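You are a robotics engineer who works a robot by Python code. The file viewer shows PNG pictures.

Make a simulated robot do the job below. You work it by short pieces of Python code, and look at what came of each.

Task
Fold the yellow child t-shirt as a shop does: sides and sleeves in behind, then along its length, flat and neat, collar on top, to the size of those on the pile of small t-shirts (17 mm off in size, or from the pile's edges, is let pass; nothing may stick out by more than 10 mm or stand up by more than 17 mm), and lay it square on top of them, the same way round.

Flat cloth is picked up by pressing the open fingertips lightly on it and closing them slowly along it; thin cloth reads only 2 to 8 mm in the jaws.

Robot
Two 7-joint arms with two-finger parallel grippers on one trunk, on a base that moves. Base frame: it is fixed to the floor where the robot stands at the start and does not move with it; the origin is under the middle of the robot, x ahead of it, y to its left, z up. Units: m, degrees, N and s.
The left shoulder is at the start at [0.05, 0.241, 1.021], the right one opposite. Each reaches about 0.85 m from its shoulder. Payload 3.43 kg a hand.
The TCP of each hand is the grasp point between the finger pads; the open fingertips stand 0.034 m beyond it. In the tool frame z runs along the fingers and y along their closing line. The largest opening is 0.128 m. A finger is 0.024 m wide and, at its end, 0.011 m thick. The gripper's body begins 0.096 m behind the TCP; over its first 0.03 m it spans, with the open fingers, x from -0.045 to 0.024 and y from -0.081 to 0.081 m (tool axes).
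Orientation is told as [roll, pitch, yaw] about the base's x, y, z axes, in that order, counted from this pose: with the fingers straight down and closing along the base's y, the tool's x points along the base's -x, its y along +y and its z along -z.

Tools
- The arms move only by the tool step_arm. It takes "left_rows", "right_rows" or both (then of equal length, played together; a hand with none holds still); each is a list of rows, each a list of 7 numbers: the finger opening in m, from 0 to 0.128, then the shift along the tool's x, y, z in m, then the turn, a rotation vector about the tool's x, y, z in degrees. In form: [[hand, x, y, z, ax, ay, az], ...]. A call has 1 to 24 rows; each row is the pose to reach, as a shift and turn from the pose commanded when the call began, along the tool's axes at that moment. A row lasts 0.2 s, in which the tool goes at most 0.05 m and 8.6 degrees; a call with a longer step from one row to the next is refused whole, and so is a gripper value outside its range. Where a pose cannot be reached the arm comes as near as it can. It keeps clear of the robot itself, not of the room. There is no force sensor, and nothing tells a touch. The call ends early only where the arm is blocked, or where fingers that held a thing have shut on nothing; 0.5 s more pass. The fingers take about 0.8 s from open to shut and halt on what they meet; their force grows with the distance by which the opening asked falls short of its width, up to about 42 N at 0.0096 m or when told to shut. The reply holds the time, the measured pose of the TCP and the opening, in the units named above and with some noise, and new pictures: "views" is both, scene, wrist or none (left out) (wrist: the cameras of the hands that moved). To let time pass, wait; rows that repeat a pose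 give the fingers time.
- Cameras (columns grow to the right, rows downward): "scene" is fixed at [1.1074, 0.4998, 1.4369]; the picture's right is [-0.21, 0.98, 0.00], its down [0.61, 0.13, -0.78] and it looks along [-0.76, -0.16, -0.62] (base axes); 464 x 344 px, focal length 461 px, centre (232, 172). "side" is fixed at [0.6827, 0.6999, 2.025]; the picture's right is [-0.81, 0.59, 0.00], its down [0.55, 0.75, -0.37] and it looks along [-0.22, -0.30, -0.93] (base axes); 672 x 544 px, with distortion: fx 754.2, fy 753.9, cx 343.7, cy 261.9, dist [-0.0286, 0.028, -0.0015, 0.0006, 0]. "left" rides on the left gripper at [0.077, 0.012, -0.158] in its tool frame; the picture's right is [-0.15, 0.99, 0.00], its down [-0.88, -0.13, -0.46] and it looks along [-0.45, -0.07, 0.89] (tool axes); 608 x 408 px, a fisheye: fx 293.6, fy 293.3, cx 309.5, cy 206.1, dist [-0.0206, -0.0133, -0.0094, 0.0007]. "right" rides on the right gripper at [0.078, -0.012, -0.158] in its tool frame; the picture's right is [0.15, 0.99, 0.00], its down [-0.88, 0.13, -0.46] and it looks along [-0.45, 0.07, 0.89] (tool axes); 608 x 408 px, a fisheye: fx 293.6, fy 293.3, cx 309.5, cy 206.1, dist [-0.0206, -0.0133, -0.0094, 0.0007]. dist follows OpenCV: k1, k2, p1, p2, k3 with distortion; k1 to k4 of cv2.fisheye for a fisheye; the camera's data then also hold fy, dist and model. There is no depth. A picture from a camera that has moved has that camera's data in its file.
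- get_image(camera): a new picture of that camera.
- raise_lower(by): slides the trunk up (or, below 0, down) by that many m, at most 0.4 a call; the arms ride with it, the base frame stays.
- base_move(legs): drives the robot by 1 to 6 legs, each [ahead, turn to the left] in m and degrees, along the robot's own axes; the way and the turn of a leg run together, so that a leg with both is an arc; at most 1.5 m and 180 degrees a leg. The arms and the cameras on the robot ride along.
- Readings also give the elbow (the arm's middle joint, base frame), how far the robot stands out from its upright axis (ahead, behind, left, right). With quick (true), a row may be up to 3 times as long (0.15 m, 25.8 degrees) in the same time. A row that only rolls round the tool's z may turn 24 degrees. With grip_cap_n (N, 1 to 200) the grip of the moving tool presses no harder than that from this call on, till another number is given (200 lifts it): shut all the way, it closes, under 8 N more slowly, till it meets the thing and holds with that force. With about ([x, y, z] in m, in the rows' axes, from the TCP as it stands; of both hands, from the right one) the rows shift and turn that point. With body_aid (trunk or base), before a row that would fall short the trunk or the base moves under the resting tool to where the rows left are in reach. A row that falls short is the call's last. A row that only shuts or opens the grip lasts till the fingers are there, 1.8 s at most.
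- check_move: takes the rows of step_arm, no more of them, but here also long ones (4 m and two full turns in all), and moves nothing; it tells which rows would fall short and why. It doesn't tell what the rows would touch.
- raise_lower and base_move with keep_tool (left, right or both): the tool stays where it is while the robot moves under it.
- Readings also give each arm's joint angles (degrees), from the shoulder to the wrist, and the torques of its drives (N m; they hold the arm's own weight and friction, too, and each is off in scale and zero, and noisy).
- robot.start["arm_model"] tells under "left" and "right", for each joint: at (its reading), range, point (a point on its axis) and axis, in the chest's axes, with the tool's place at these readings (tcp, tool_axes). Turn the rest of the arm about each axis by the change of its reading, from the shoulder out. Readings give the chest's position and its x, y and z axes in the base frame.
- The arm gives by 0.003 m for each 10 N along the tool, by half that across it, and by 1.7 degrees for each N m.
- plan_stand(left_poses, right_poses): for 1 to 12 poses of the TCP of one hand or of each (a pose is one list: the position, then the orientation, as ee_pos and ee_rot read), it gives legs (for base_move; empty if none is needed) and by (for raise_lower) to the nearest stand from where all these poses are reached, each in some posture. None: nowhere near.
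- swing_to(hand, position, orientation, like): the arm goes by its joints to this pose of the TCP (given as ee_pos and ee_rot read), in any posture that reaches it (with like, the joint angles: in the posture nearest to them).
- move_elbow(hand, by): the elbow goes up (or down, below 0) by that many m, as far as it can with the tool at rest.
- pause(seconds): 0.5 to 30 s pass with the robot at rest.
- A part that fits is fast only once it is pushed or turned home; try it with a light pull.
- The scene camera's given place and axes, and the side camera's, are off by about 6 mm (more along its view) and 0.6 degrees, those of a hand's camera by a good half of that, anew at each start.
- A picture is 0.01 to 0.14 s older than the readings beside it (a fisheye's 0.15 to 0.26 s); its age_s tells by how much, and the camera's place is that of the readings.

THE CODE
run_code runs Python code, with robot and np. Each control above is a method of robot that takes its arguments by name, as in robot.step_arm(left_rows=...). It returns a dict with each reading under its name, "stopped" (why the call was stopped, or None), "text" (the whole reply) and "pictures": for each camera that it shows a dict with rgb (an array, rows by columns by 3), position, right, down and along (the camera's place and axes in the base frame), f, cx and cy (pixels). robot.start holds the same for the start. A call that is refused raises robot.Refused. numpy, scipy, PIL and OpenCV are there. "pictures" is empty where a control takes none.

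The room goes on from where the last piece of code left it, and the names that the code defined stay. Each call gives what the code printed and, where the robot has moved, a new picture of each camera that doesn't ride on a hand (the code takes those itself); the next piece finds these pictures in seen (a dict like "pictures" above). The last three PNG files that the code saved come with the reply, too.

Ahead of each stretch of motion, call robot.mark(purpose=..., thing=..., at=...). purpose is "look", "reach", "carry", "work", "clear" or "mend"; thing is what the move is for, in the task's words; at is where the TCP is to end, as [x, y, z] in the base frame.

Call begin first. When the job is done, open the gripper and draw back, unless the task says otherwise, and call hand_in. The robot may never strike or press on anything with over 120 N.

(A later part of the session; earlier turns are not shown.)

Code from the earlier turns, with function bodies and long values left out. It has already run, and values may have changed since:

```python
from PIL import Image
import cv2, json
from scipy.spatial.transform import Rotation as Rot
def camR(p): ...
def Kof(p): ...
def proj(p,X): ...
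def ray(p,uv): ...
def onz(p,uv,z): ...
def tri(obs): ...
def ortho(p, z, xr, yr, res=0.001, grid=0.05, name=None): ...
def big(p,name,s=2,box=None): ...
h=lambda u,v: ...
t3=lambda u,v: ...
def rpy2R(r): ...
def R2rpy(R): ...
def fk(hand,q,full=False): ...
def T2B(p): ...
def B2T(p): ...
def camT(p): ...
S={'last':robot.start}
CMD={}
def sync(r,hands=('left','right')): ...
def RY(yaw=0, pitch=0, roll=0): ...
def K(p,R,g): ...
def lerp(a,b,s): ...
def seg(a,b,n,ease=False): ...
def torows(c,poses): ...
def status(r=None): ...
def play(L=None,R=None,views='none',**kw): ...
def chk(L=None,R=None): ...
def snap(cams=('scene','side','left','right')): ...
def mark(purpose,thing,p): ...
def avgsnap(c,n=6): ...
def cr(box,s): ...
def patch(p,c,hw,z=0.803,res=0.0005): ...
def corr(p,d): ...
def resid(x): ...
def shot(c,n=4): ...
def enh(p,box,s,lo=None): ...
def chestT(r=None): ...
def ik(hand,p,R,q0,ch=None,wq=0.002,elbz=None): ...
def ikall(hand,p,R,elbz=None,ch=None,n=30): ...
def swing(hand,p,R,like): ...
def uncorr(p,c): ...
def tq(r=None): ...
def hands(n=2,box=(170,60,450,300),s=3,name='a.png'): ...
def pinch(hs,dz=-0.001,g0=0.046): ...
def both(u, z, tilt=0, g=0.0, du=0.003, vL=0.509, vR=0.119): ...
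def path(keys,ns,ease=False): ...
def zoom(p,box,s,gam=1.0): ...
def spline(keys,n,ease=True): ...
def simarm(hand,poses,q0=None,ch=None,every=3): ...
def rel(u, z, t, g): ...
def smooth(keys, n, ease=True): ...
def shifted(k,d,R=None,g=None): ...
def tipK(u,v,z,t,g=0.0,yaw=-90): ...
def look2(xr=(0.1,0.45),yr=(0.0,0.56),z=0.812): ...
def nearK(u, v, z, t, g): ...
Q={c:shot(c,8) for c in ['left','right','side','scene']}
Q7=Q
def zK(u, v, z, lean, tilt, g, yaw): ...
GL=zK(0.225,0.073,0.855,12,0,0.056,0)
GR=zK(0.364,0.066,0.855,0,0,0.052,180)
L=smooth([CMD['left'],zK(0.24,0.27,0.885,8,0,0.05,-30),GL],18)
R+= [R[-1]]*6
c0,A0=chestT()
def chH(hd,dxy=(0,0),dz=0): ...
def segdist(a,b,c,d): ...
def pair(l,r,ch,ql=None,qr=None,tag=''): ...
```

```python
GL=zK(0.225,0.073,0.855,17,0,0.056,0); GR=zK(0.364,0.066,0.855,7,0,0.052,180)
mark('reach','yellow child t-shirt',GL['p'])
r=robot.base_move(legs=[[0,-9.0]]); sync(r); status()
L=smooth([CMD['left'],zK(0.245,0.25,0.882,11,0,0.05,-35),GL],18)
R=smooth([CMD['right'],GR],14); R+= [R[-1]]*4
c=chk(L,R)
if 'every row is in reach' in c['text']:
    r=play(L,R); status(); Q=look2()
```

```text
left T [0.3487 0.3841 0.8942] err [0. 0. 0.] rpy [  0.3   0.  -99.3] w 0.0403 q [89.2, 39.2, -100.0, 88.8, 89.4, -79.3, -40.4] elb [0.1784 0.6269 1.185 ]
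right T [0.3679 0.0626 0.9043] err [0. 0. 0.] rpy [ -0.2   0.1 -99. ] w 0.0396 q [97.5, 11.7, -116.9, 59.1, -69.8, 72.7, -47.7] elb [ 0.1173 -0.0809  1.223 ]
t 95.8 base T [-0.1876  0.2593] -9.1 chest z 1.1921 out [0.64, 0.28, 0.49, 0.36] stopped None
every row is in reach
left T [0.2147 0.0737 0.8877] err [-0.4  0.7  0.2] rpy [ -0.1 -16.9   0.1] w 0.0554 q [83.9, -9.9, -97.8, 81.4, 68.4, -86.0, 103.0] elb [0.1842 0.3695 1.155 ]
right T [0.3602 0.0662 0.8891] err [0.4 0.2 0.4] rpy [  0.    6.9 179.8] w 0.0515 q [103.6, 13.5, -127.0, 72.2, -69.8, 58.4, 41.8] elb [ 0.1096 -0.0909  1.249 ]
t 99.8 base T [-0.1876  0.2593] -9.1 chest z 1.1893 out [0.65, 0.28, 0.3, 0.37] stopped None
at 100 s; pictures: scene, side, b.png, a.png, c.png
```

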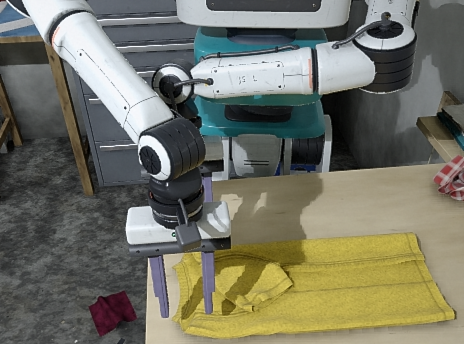

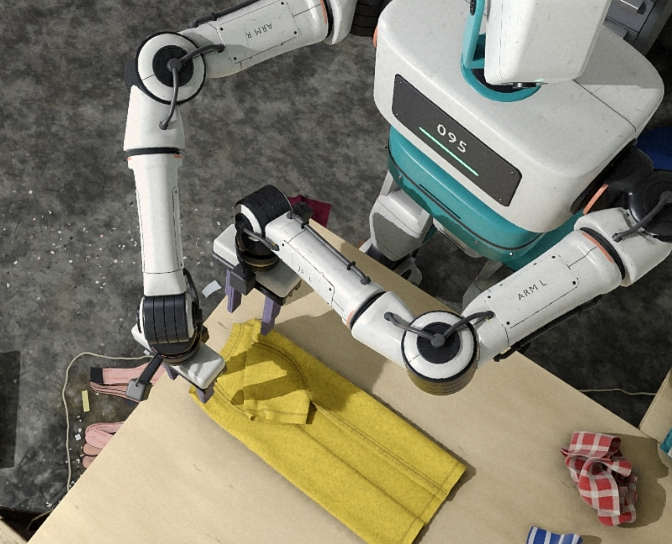

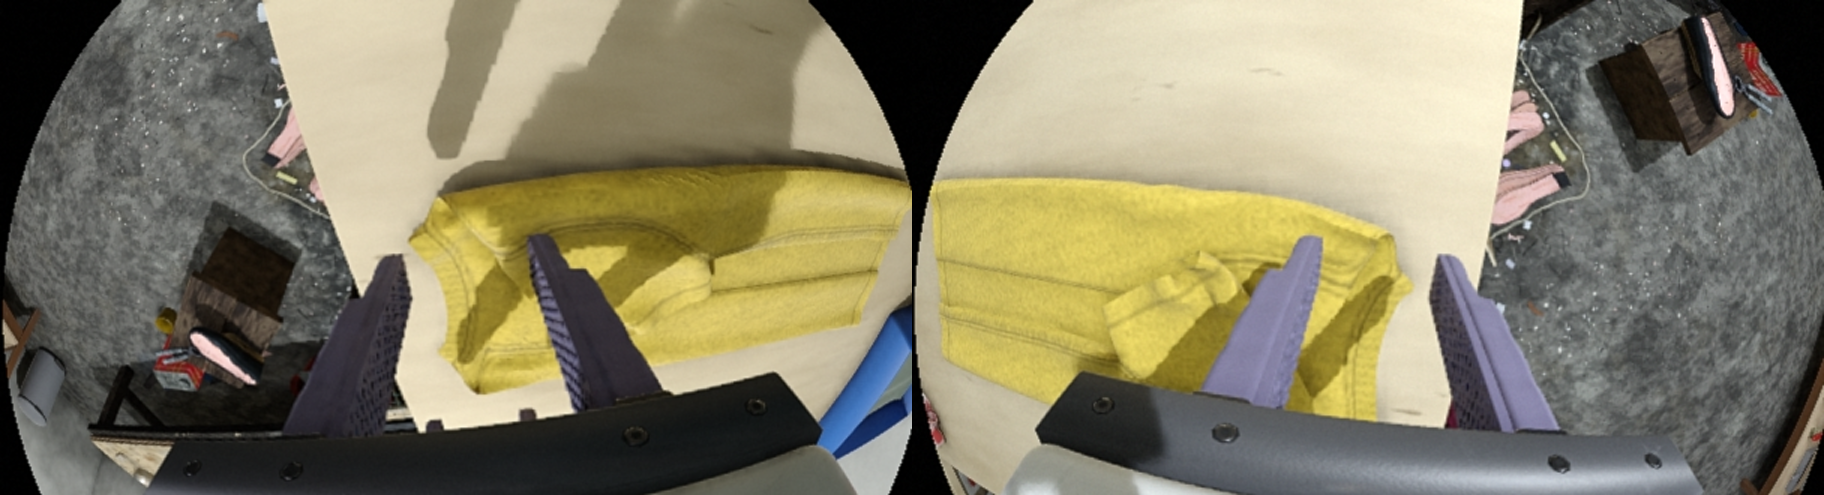

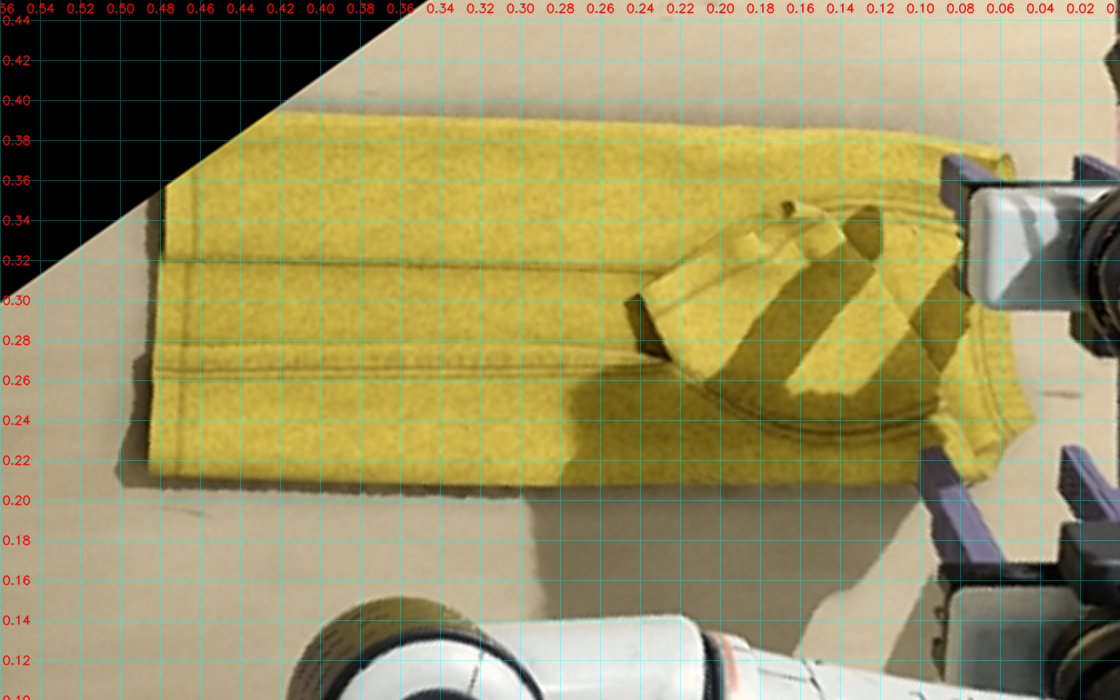

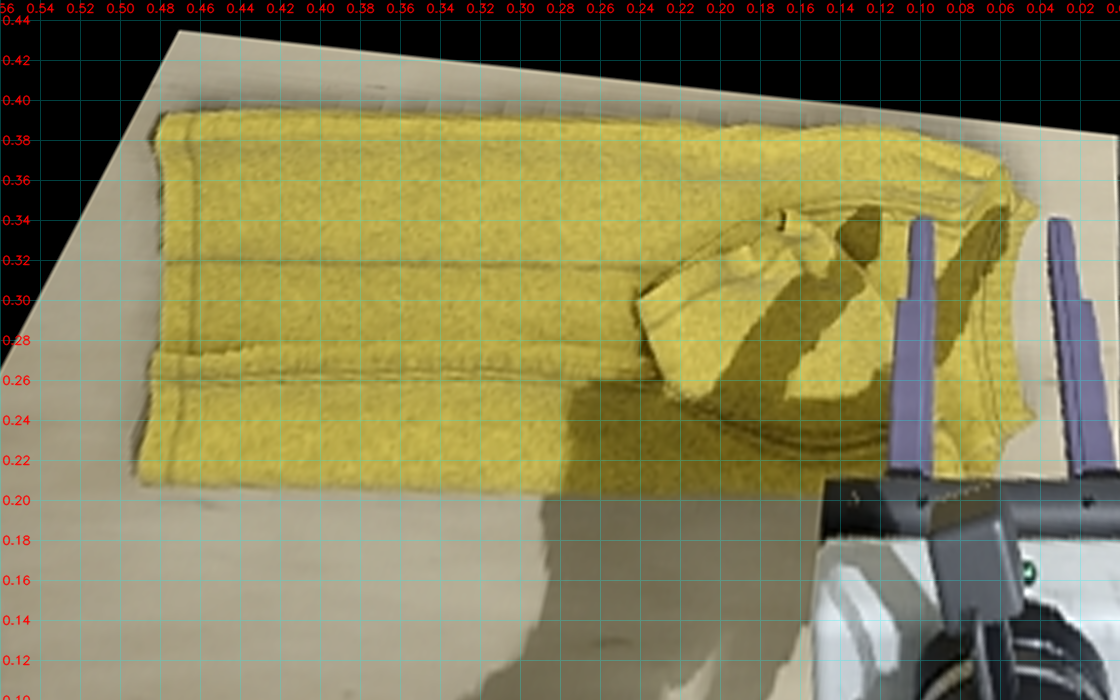

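```python
def overlay(p,k,box,s,zs=(0,)):
    im=zoom(p,box,s,0.9).copy()
    for sg in (-1,1):
        pts=[k['p']+k['R']@[sx*0.012,sg*(k['g']/2+t),0.034] for sx,t in ((-1,0),(1,0),(1,0.011),(-1,0.011))]
        uv=(proj(p,pts)-box[:2]+0.5)*s; cv2.polylines(im,[uv.astype(np.int32)],True,(255,0,0),1,cv2.LINE_AA)
    return im
TL=zK(0.225,0.073,0.806,17,0,0.056,0); TR=zK(0.364,0.066,0.804,7,0,0.052,180)
a=overlay(Q['left'],TL,(240,90,400,280),5); b=overlay(Q['right'],TR,(220,90,380,280),5)
Image.fromarray(np.hstack([a,b])).save('a.png')
f=lambda u,v:(u/1.5-0.17,v/1.5-0.17); g=lambda u,v:((u-912)/1.5-0.17,v/1.5-0.17)
print('far corner',tri([(Q['left'],f(478,392)),(Q['right'],g(1391,234))]))
print('far tip',tri([(Q['left'],f(440,352)),(Q['right'],g(1413,284))]))
print('cuff B',tri([(Q['left'],f(711,293)),(Q['right'],g(1104,294))]))
print('hem far',tri([(Q['left'],f(860,324)),(Q['right'],g(936,182)),(Q7['left'],f(593,207))]))
print('near tip',tri([(Q['left'],f(408,240)),(Q7['right'],cr((110,0),5)(268,1162))]))
print('near corner',tri([(Q['left'],f(440,196)),(Q7['right'],cr((110,0),5)(130,1062))]))
```

```text
far corner (array([0.3756, 0.0628, 0.8221]), [array([-0.8,  0.1]), array([-1.1, -0.2])])
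far tip (array([0.3439, 0.0412, 0.8036]), [array([ 1.2, -0.3]), array([1.6, 0.3])])
cuff B (array([0.3134, 0.2478, 0.8092]), [array([-0.5, -0.2]), array([-0.6,  0.1])])
hem far (array([0.3934, 0.4799, 0.8169]), [array([-3.7,  2.2]), array([-2.2,  3.6]), array([-2.9, -4.2])])
near tip (array([0.2385, 0.0398, 0.8051]), [array([ 0.6, -0.6]), array([0.1, 0.6])])
near corner (array([0.208 , 0.0646, 0.8126]), [array([ 1.4, -1. ]), array([0.3, 1.2])])
at 100 s; pictures: a.png
```

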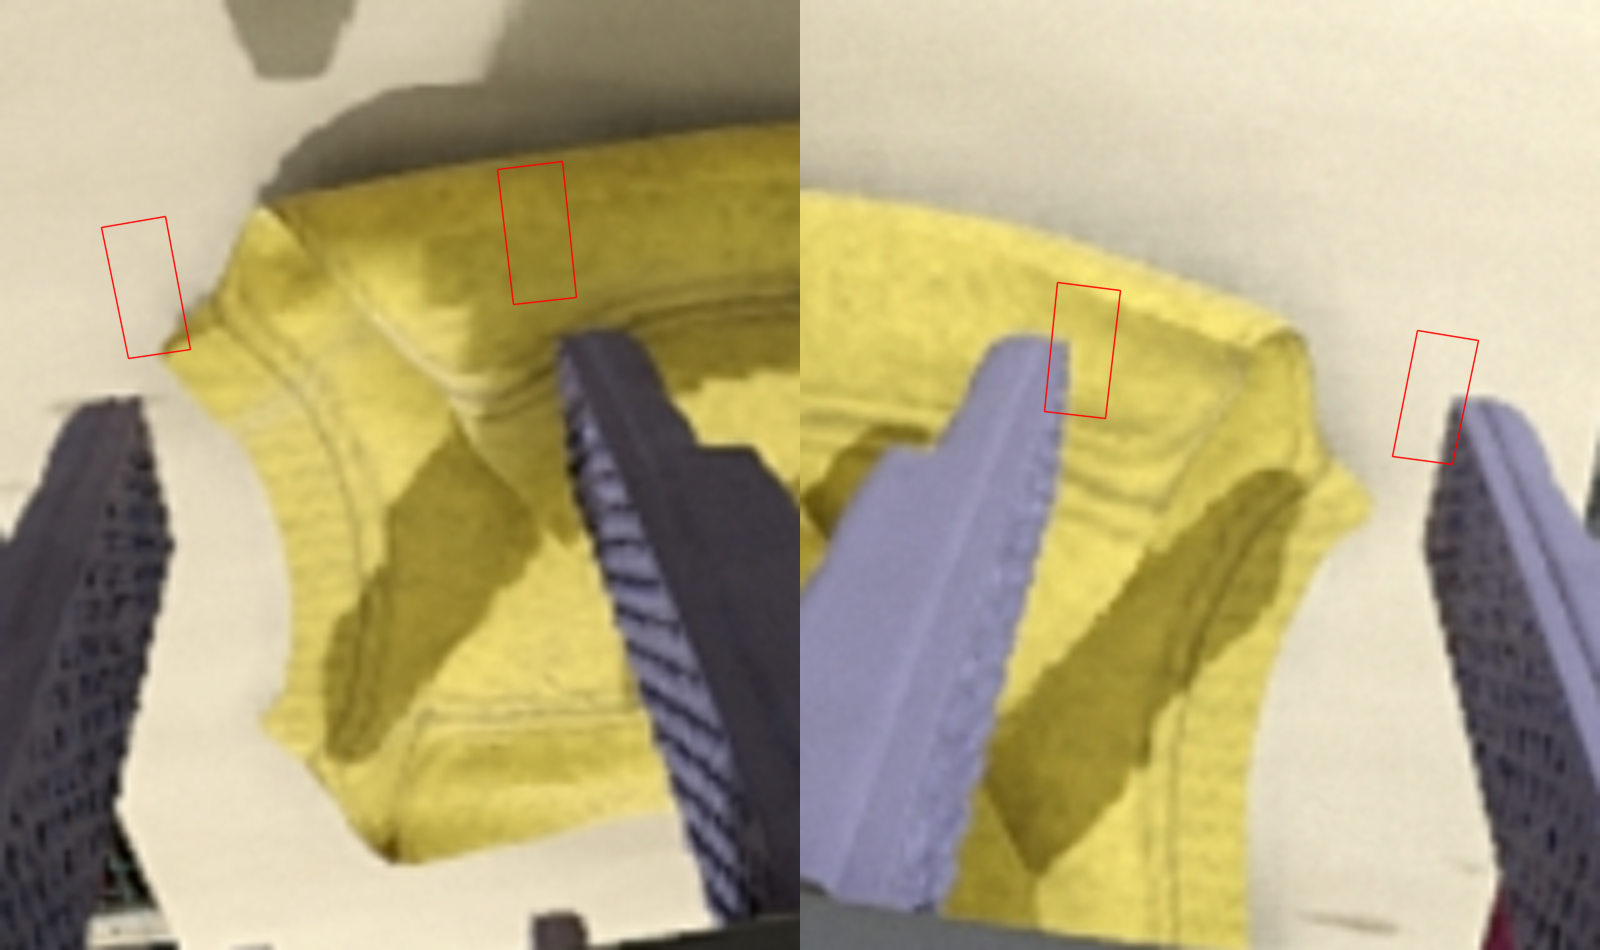

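```python
TL=zK(0.221,0.071,0.8065,17,-3,0.056,0); TR=zK(0.365,0.068,0.8045,7,-3,0.048,180)
mark('reach','yellow child t-shirt',TL['p'])
L=smooth([CMD['left'],shifted(TL,[0,0,0.025]),TL],7); R=smooth([CMD['right'],shifted(TR,[0,0,0.025]),TR],7)
for s in [0.12,0.24,0.36,0.48,0.6,0.72,0.86,1.0]:
    L.append(shifted(TL,[0,TL['g']*s*0.38,0],g=TL['g']*(1-s))); R.append(shifted(TR,[0,TR['g']*s*0.38,0],g=TR['g']*(1-s)))
L.append(L[-1]);R.append(R[-1])
c=chk(L,R)
if 'every row is in reach' in c['text']:
    r=play(L,R); status(); tq(); Q=hands(n=4)
```

```text
every row is in reach
left T [0.2106 0.0905 0.84  ] err [-0.4 -0.   1. ] rpy [  2.8 -17.2  -0.9] w 0.0043 q [79.3, -9.7, -102.1, 80.7, 64.7, -84.7, 103.6] elb [0.1807 0.3717 1.129 ]
right T [0.3606 0.0841 0.8398] err [-0.2 -0.3  1.6] rpy [ -3.1   7.2 179.6] w 0.0036 q [97.0, 12.0, -126.8, 69.1, -71.5, 53.0, 41.7] elb [ 0.1172 -0.084   1.215 ]
t 103.3 base T [-0.1876  0.2593] -9.1 chest z 1.1893 out [0.65, 0.28, 0.3, 0.36] stopped None
tq [11.85, -0.19, 5.2, 1.7, 0.04, -0.08, 0.04] [14.37, -0.79, 3.93, -2.28, 0.04, -0.21, 0.07]
at 103 s; pictures: scene, side, a.png
```

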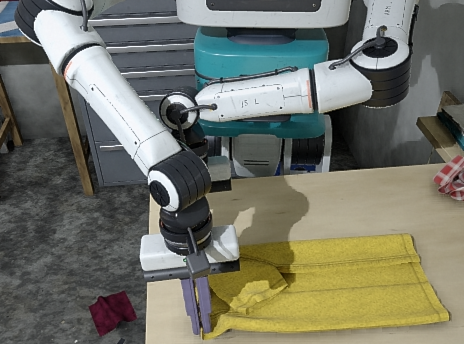

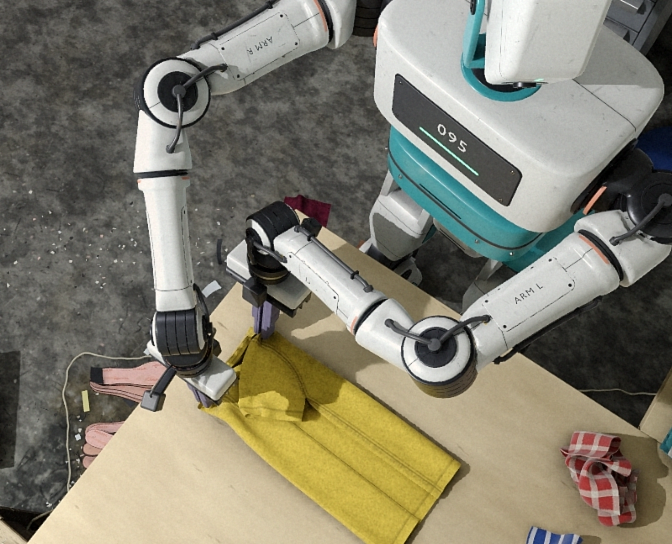

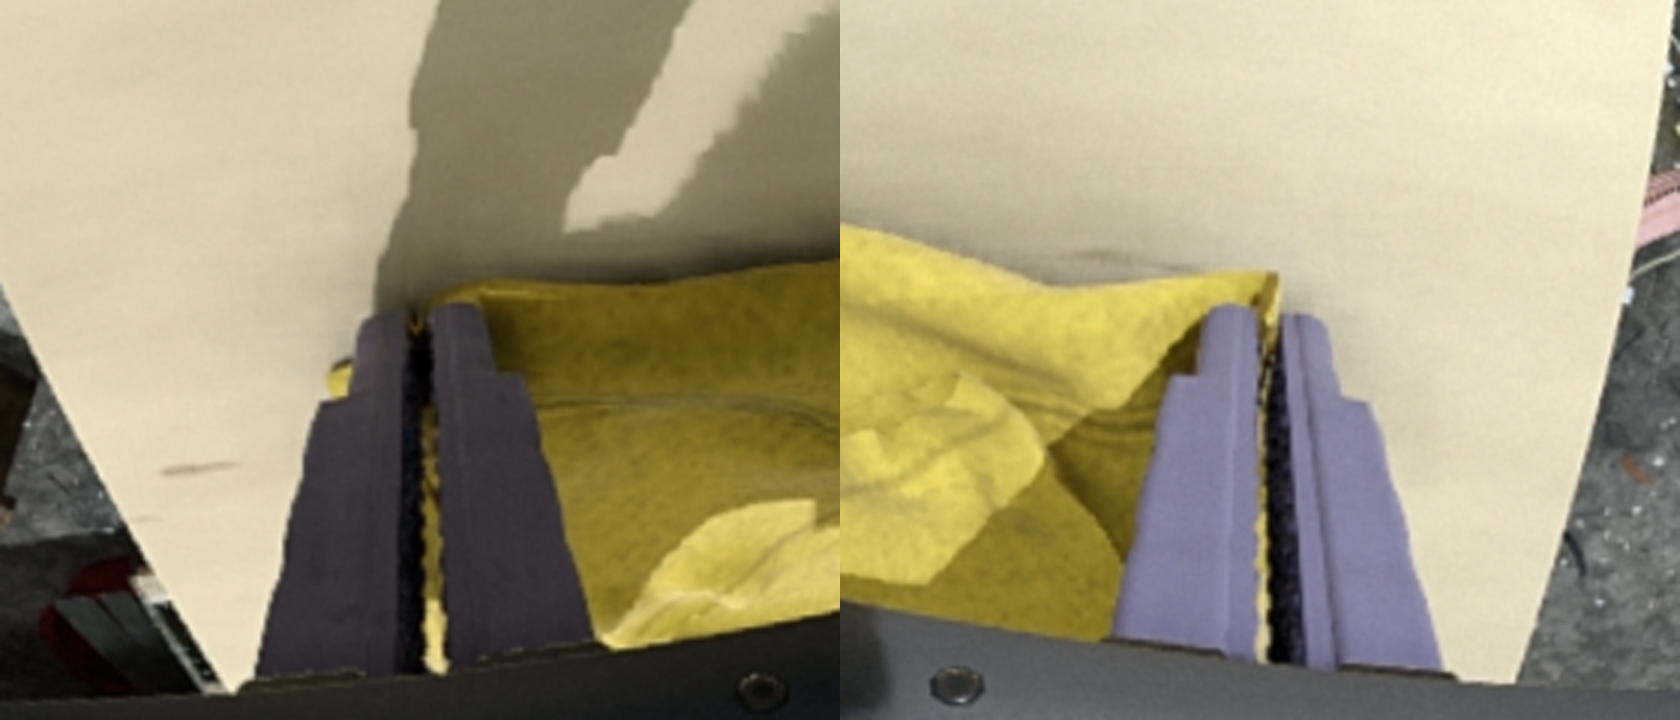

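```python
def zpair(v,z,tilt,du,lL=17,lR=7,g=0,dvR=0):
    return zK(0.221+du,v,z+0.001,lL,tilt,g,0), zK(0.366+du,v+dvR,z,lR,tilt,g,180)
ks=spline([[0.092,0.8055,-3,0,-0.006],[0.108,0.838,-3,0.001,-0.005],[0.165,0.905,-2,0.003,-0.003],[0.222,0.952,-1,0.005,-0.002],[0.255,0.966,0,0.006,-0.001]],14)
L,R=map(list,zip(*[zpair(v,z,t,du,dvR=dv) for v,z,t,du,dv in ks]))
c=chk(L,R)
if 'every row is in reach' in c['text']:
    mark('work','yellow child t-shirt',L[-1]['p'])
    r=play(L,R); status(); Q=hands(n=3,box=(0,0,608,330),s=1.5,name='b.png')
    big(shot('scene'),'a.png',4,(130,100,464,344))
```

```text
every row is in reach
left T [0.217  0.2553 0.9996] err [-0.1  0.3  0.1] rpy [  0.2 -16.7  -0.1] w 0.004 q [93.9, 24.3, -87.2, 119.1, 79.0, -96.2, 103.0] elb [0.204  0.5496 1.213 ]
right T [0.3672 0.2543 0.9996] err [-0.6  0.3 -0.1] rpy [ -0.2   7.  179.9] w 0.0036 q [107.5, -12.6, -115.6, 49.5, -62.6, 75.4, 47.2] elb [0.1198 0.0513 1.273 ]
t 106.7 base T [-0.1876  0.2593] -9.1 chest z 1.192 out [0.63, 0.28, 0.4, 0.3] stopped None
at 108 s; pictures: scene, side, b.png, a.png
```

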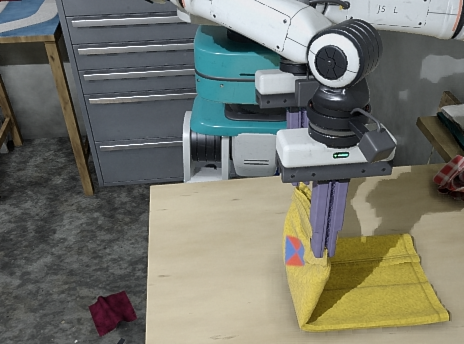

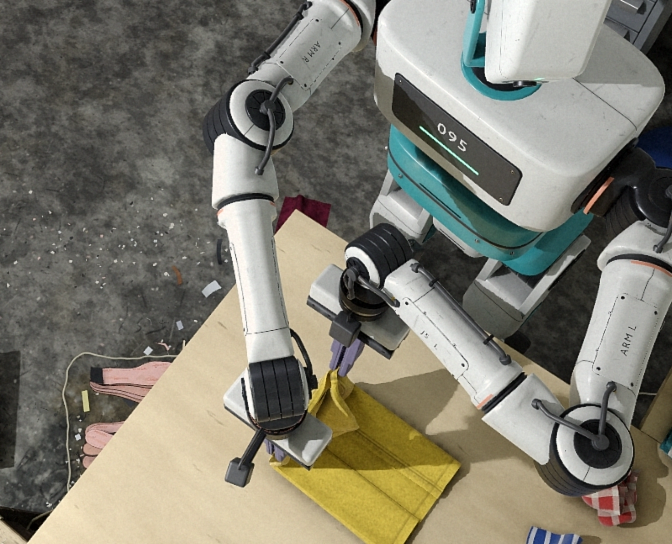

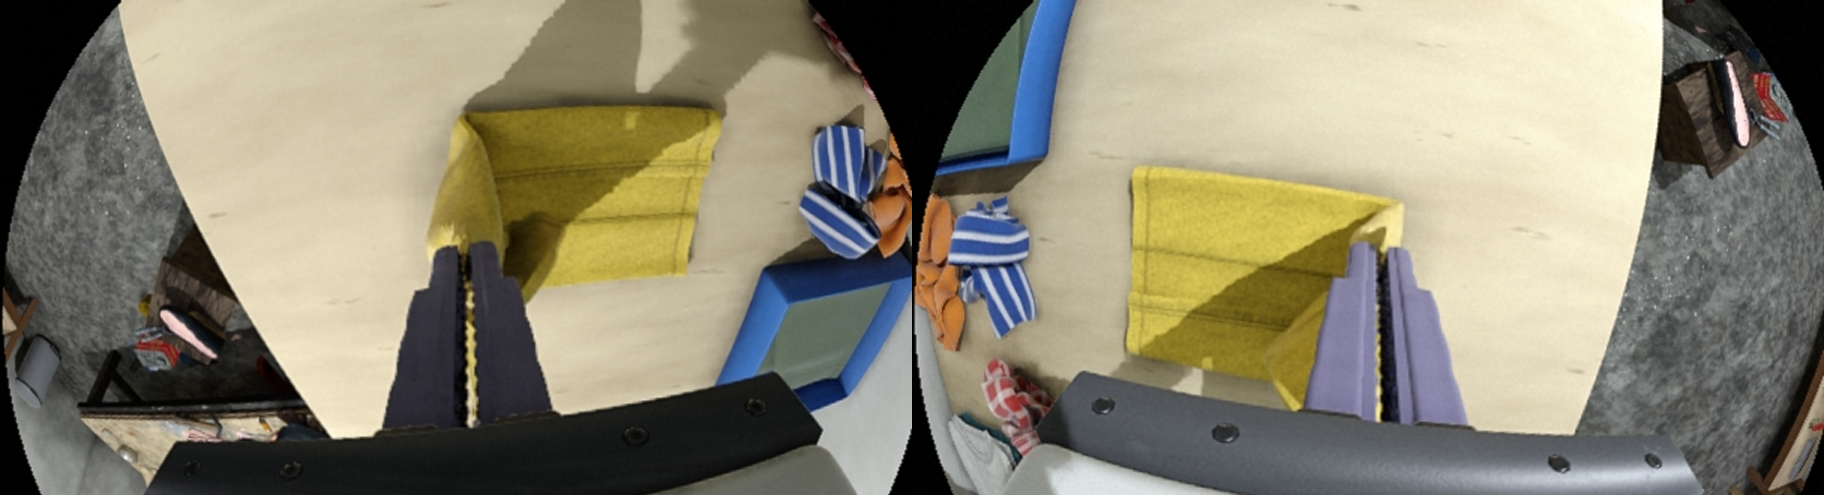

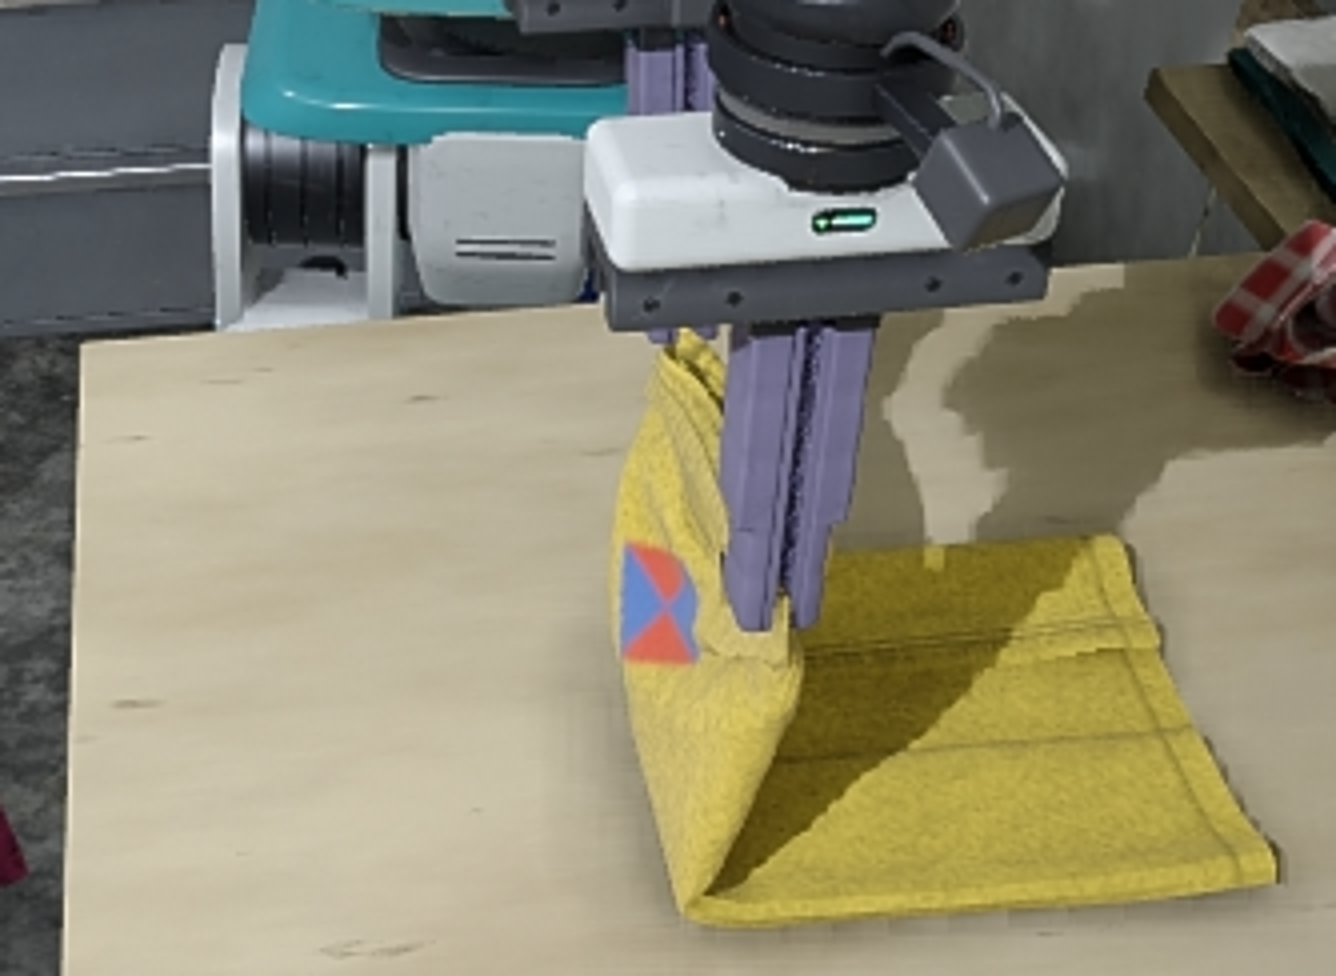

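```python
Q['scene']=shot('scene'); Q['side']=shot('side')
s4=cr((130,100),4)
print('far kink',tri([(Q['scene'],s4(690,912)),(Q['right'],g(1402,203))]))
print('near kink',onz(Q['left'],[f(462,114)],0.808))
print('far hem',tri([(Q['scene'],s4(1278,875)),(Q['right'],g(1134,167)),(Q['left'],f(686,273))]))
print('near hem',tri([(Q['scene'],s4(1116,537)),(Q['right'],g(1127,350)),(Q['left'],f(722,110)),(Q['side'],(461,464))]))
Image.fromarray(zoom(Q['side'],(255,350,475,544),5)).save('a.png')
for hd in (22,25,28):
    ch=chH(hd,dxy=(0,0)); l,rr=CMD['left'],CMD['right']; pair(l,rr,ch,tag=f'now {hd}')
    pair(*zpair(0.432,0.825,15,0.012),ch,tag=f'end {hd}'); pair(*zpair(0.50,0.825,-3,0.012),ch,tag=f'wipe {hd}')
```

```text
far kink (array([0.39  , 0.2367, 0.8236]), [array([0.1, 0.1]), array([0.1, 0.1])])
near kink [[0.206  0.2632 0.808 ]]
far hem (array([0.3951, 0.4723, 0.8131]), [array([2.6, 1. ]), array([0.3, 2.8]), array([-1.4,  0.8])])
near hem (array([0.2147, 0.4811, 0.8132]), [array([0.8, 0.6]), array([1.9, 3.2]), array([-1.7,  2. ]), array([2.3, 1.8])])
now 22 L [ 94. -10. -87.  92.  77. -89.  80.] 0.0 R [ 124.   33. -132.   95.  -69.   66.   71.] 0.0 gap 0.176
end 22 L [ 76.  30. -95. 105.  69. -60.  59.] 0.0 R [  86.  -18. -128.   21.  -70.   83.   59.] 0.0 gap 0.155
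wipe 22 L [  83.   27. -102.  105.   63.  -71.   62.] 0.0 R [  90.  -11. -124.   34.  -66.   66.   65.] 0.0 gap 0.169
now 25 L [ 94. -13. -87.  89.  78. -88.  77.] 0.0 R [ 127.   37. -133.   99.  -70.   67.   73.] 0.0 gap 0.178
end 25 L [ 76.  26. -95. 102.  70. -60.  57.] 0.0 R [  90.  -11. -130.   34.  -68.   80.   66.] 0.0 gap 0.166
wipe 25 L [  83.   23. -102.  102.   64.  -71.   60.] 0.0 R [  93.   -5. -126.   43.  -66.   63.   70.] 0.0 gap 0.175
now 28 L [ 94. -16. -87.  86.  78. -87.  75.] 0.0 R [ 129.   42. -135.  102.  -72.   67.   75.] 0.0 gap 0.179
end 28 L [ 76.  22. -94.  99.  71. -61.  54.] 0.0 R [  93.   -5. -131.   43.  -67.   77.   70.] 0.0 gap 0.173
wipe 28 L [  83.   20. -101.   99.   65.  -70.   58.] 0.0 R [  95.   -0. -127.   50.  -67.   61.   73.] 0.0 gap 0.179
at 108 s; pictures: a.png
```

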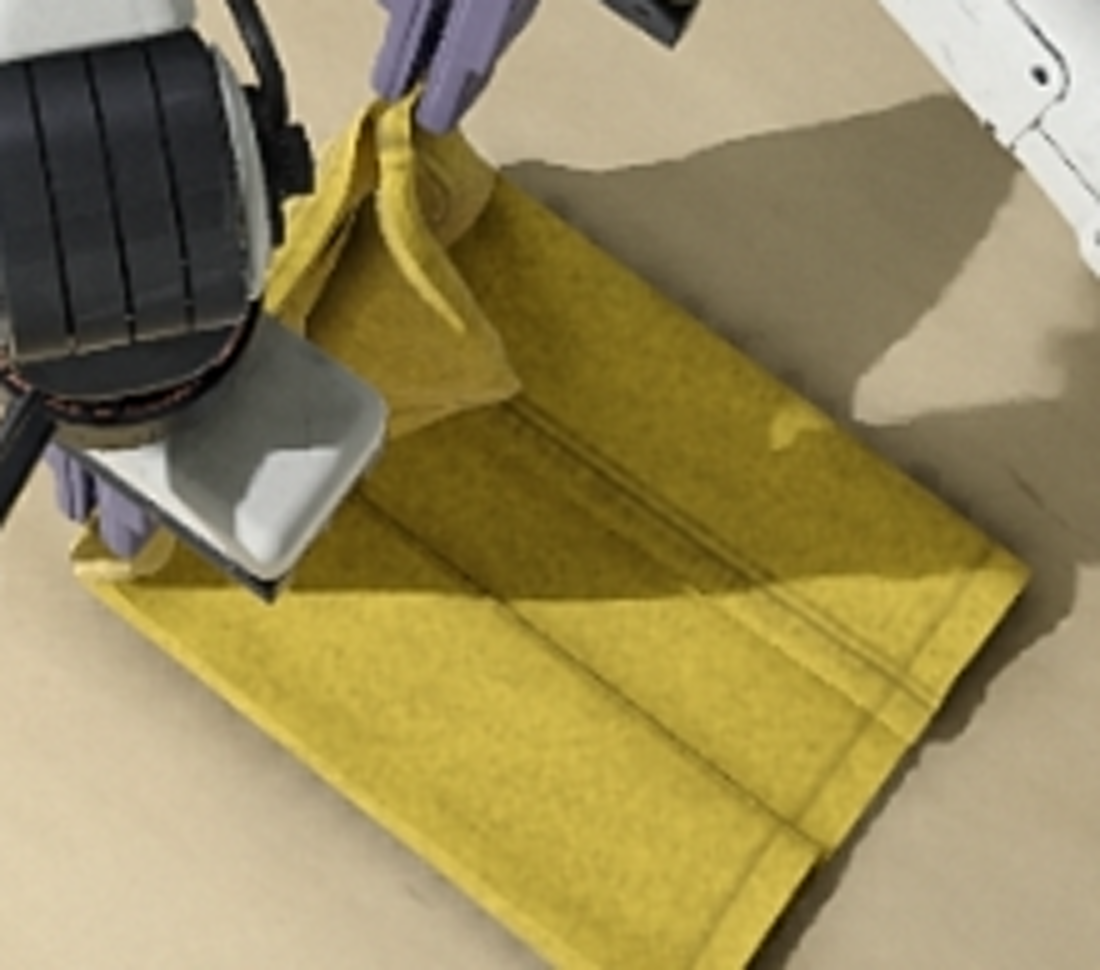

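```python
old={k:dict(v) for k,v in CMD.items()}
mark('work','yellow child t-shirt',CMD['left']['p'])
r=robot.base_move(legs=[[0,34.0]],keep_tool='both'); print(r['stopped']); S['last']=r; status(); sync(r)
```

```text
None
left T [0.2177 0.2609 0.9995] err [ 0.7  5.9 -0. ] rpy [ -0.1 -16.8   1. ] w 0.004 q [93.9, -12.7, -87.2, 89.0, 77.4, -88.2, 77.3] elb [0.0595 0.5468 1.213 ]
right T [0.3677 0.2613 0.9993] err [-0.2  7.3 -0.4] rpy [   0.1    7.2 -179.3] w 0.0036 q [126.8, 36.3, -133.9, 98.6, -69.7, 66.1, 73.1] elb [0.2293 0.0005 1.336 ]
t 113.4 base T [-0.1861  0.2564] 25.8 chest z 1.1921 out [0.58, 0.28, 0.3, 0.49] stopped None
at 113 s; pictures: scene, side
```

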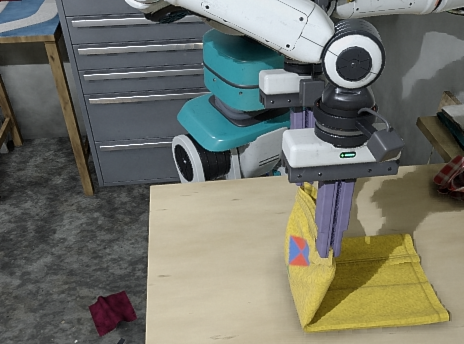

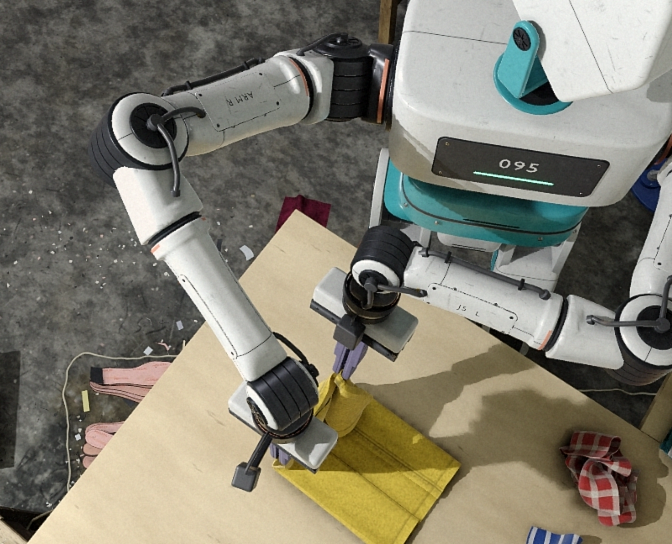

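```python
ks=spline([[0.261,0.966,0,0.006],[0.303,0.971,3,0.008],[0.344,0.955,6,0.009],[0.378,0.929,9,0.010],[0.398,0.903,11,0.011]],12)
L,R=map(list,zip(*[zpair(v,z,t,du) for v,z,t,du in ks]))
c=chk(L,R)
if 'every row is in reach' in c['text']:
    mark('work','yellow child t-shirt',L[-1]['p'])
    r=play(L,R); status(); Q=hands(n=3,box=(0,0,608,330),s=1.5,name='b.png')
    Q['scene']=shot('scene'); Q['side']=shot('side')
    big(Q['scene'],'a.png',4,(130,100,464,344)); Image.fromarray(zoom(Q['side'],(255,350,475,544),5)).save('c.png')
```

```text
every row is in reach
left T [0.2223 0.4043 0.9358] err [ 0.3  0.  -0.1] rpy [-11.4 -16.5   3.4] w 0.004 q [82.6, 18.5, -88.3, 104.5, 73.3, -73.6, 63.3] elb [-0.0119  0.6976  1.154 ]
right T [0.372  0.4038 0.9364] err [-0.8 -0.6  0.3] rpy [  10.9    6.8 -178.4] w 0.0036 q [104.6, 5.4, -124.0, 62.0, -70.3, 78.3, 74.1] elb [0.2399 0.1817 1.26  ]
t 117.0 base T [-0.1861  0.2564] 25.8 chest z 1.1921 out [0.66, 0.28, 0.37, 0.33] stopped None
at 118 s; pictures: scene, side, b.png, a.png, c.png
```

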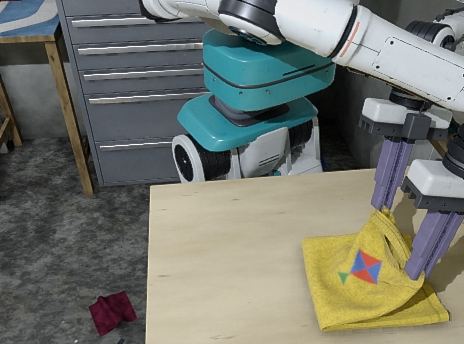

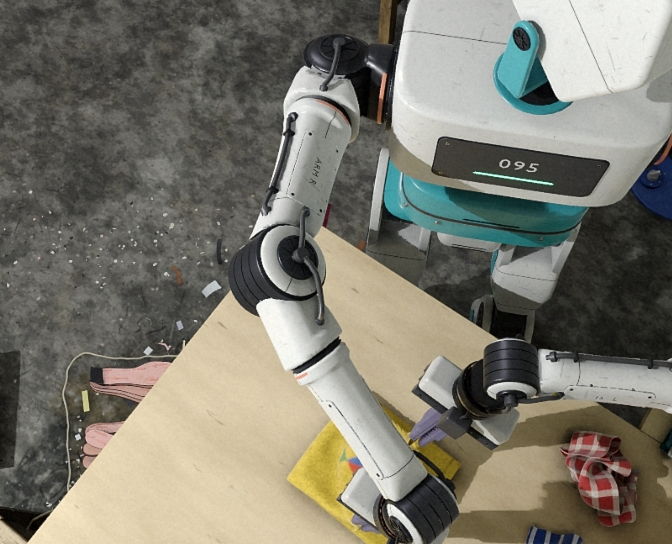

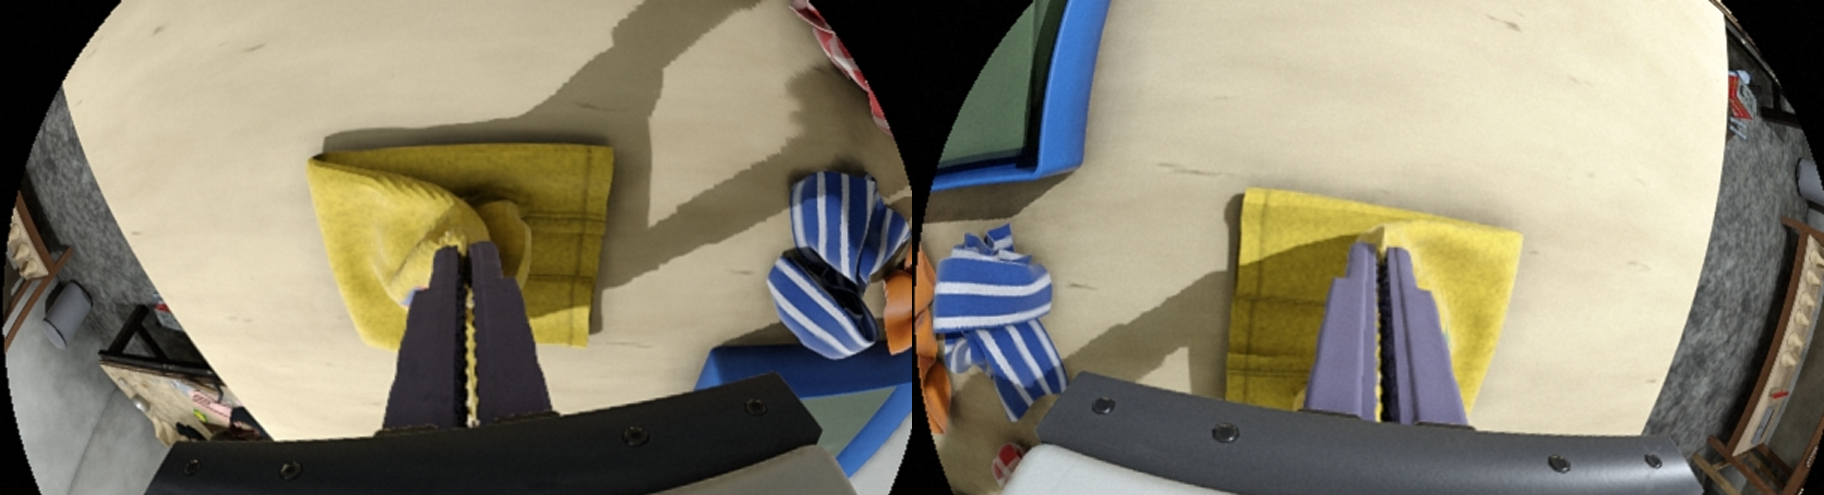

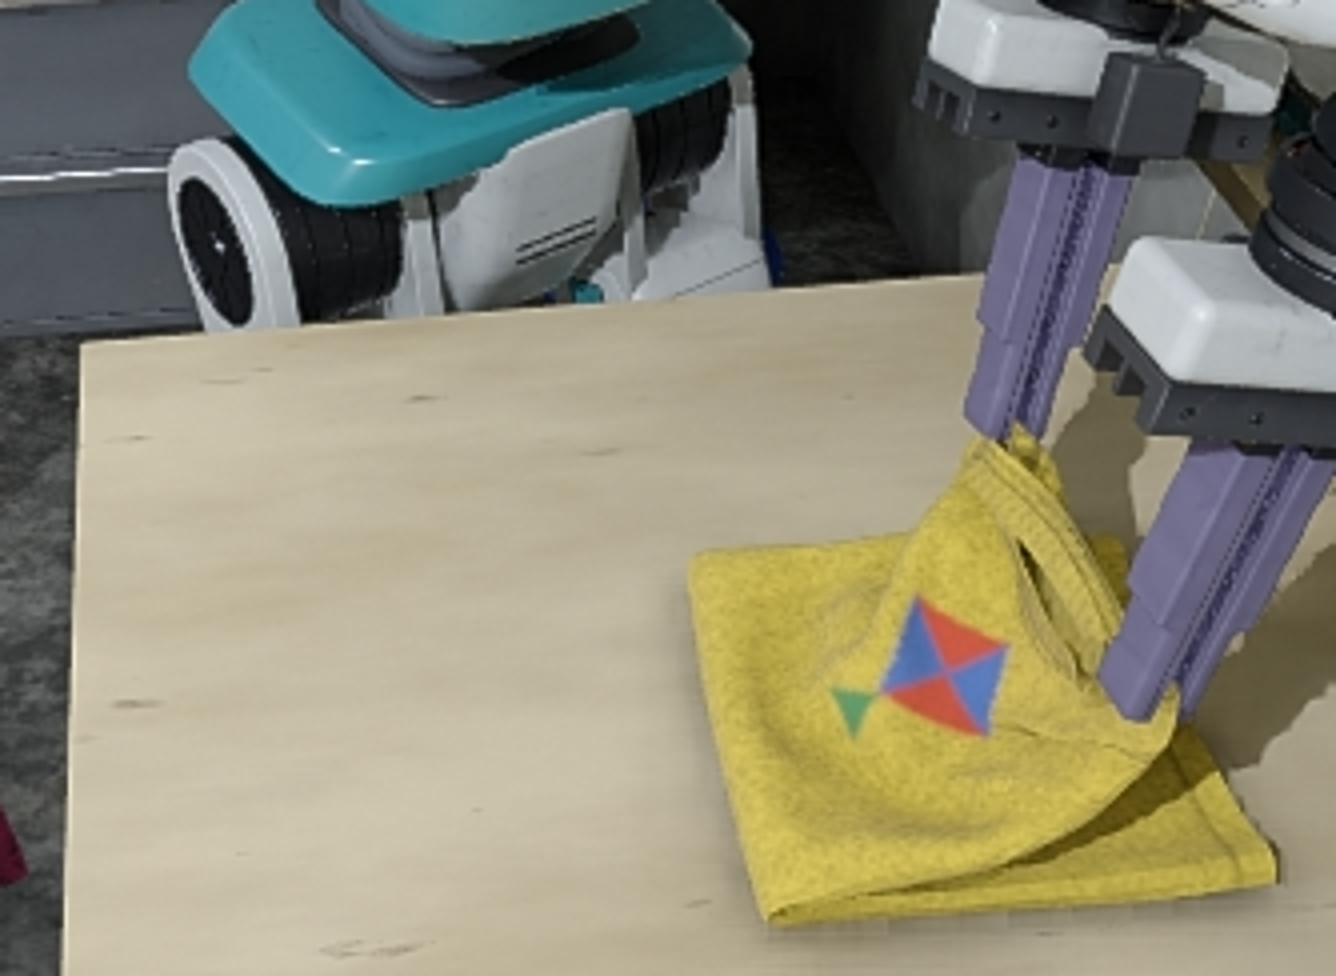

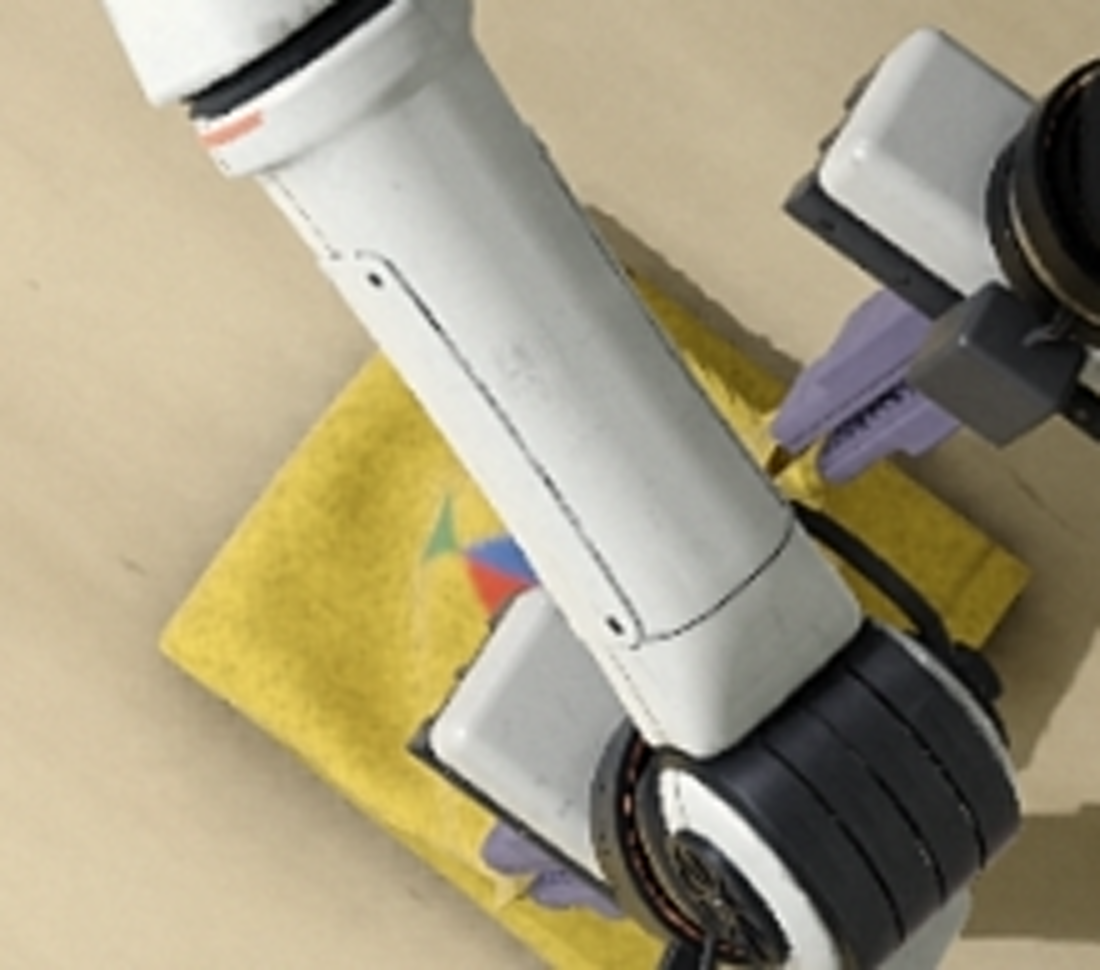

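```python
s5=cr((255,350),5)
print('far fold',tri([(Q['scene'],s4(765,915)),(Q['right'],g(1523,234)),(Q['side'],s5(160,645))]))
print('near fold',tri([(Q['scene'],s4(692,560)),(Q['left'],f(308,159))]))
print('far hem',tri([(Q['scene'],s4(1278,875)),(Q['right'],g(1246,188)),(Q['left'],f(587,347))]))
print('near hem',tri([(Q['left'],f(613,149)),(Q['side'],s5(1030,572))]))
Image.fromarray(zoom(Q['left'],(190,80,430,250),6,0.8)).save('a.png')
```

```text
far fold (array([0.3895, 0.2678, 0.8125]), [array([0.7, 1.2]), array([0.7, 1.5]), array([0.2, 0.1])])
near fold (array([0.2063, 0.2799, 0.8154]), [array([-0.6, -0.3]), array([1.1, 0.3])])
far hem (array([0.3965, 0.4693, 0.8151]), [array([1.5, 1.3]), array([1.4, 2.6]), array([0.1, 0.3])])
near hem (array([0.2146, 0.4768, 0.8128]), [array([-0.8,  0.1]), array([0.4, 0.2])])
at 118 s; pictures: a.png
```

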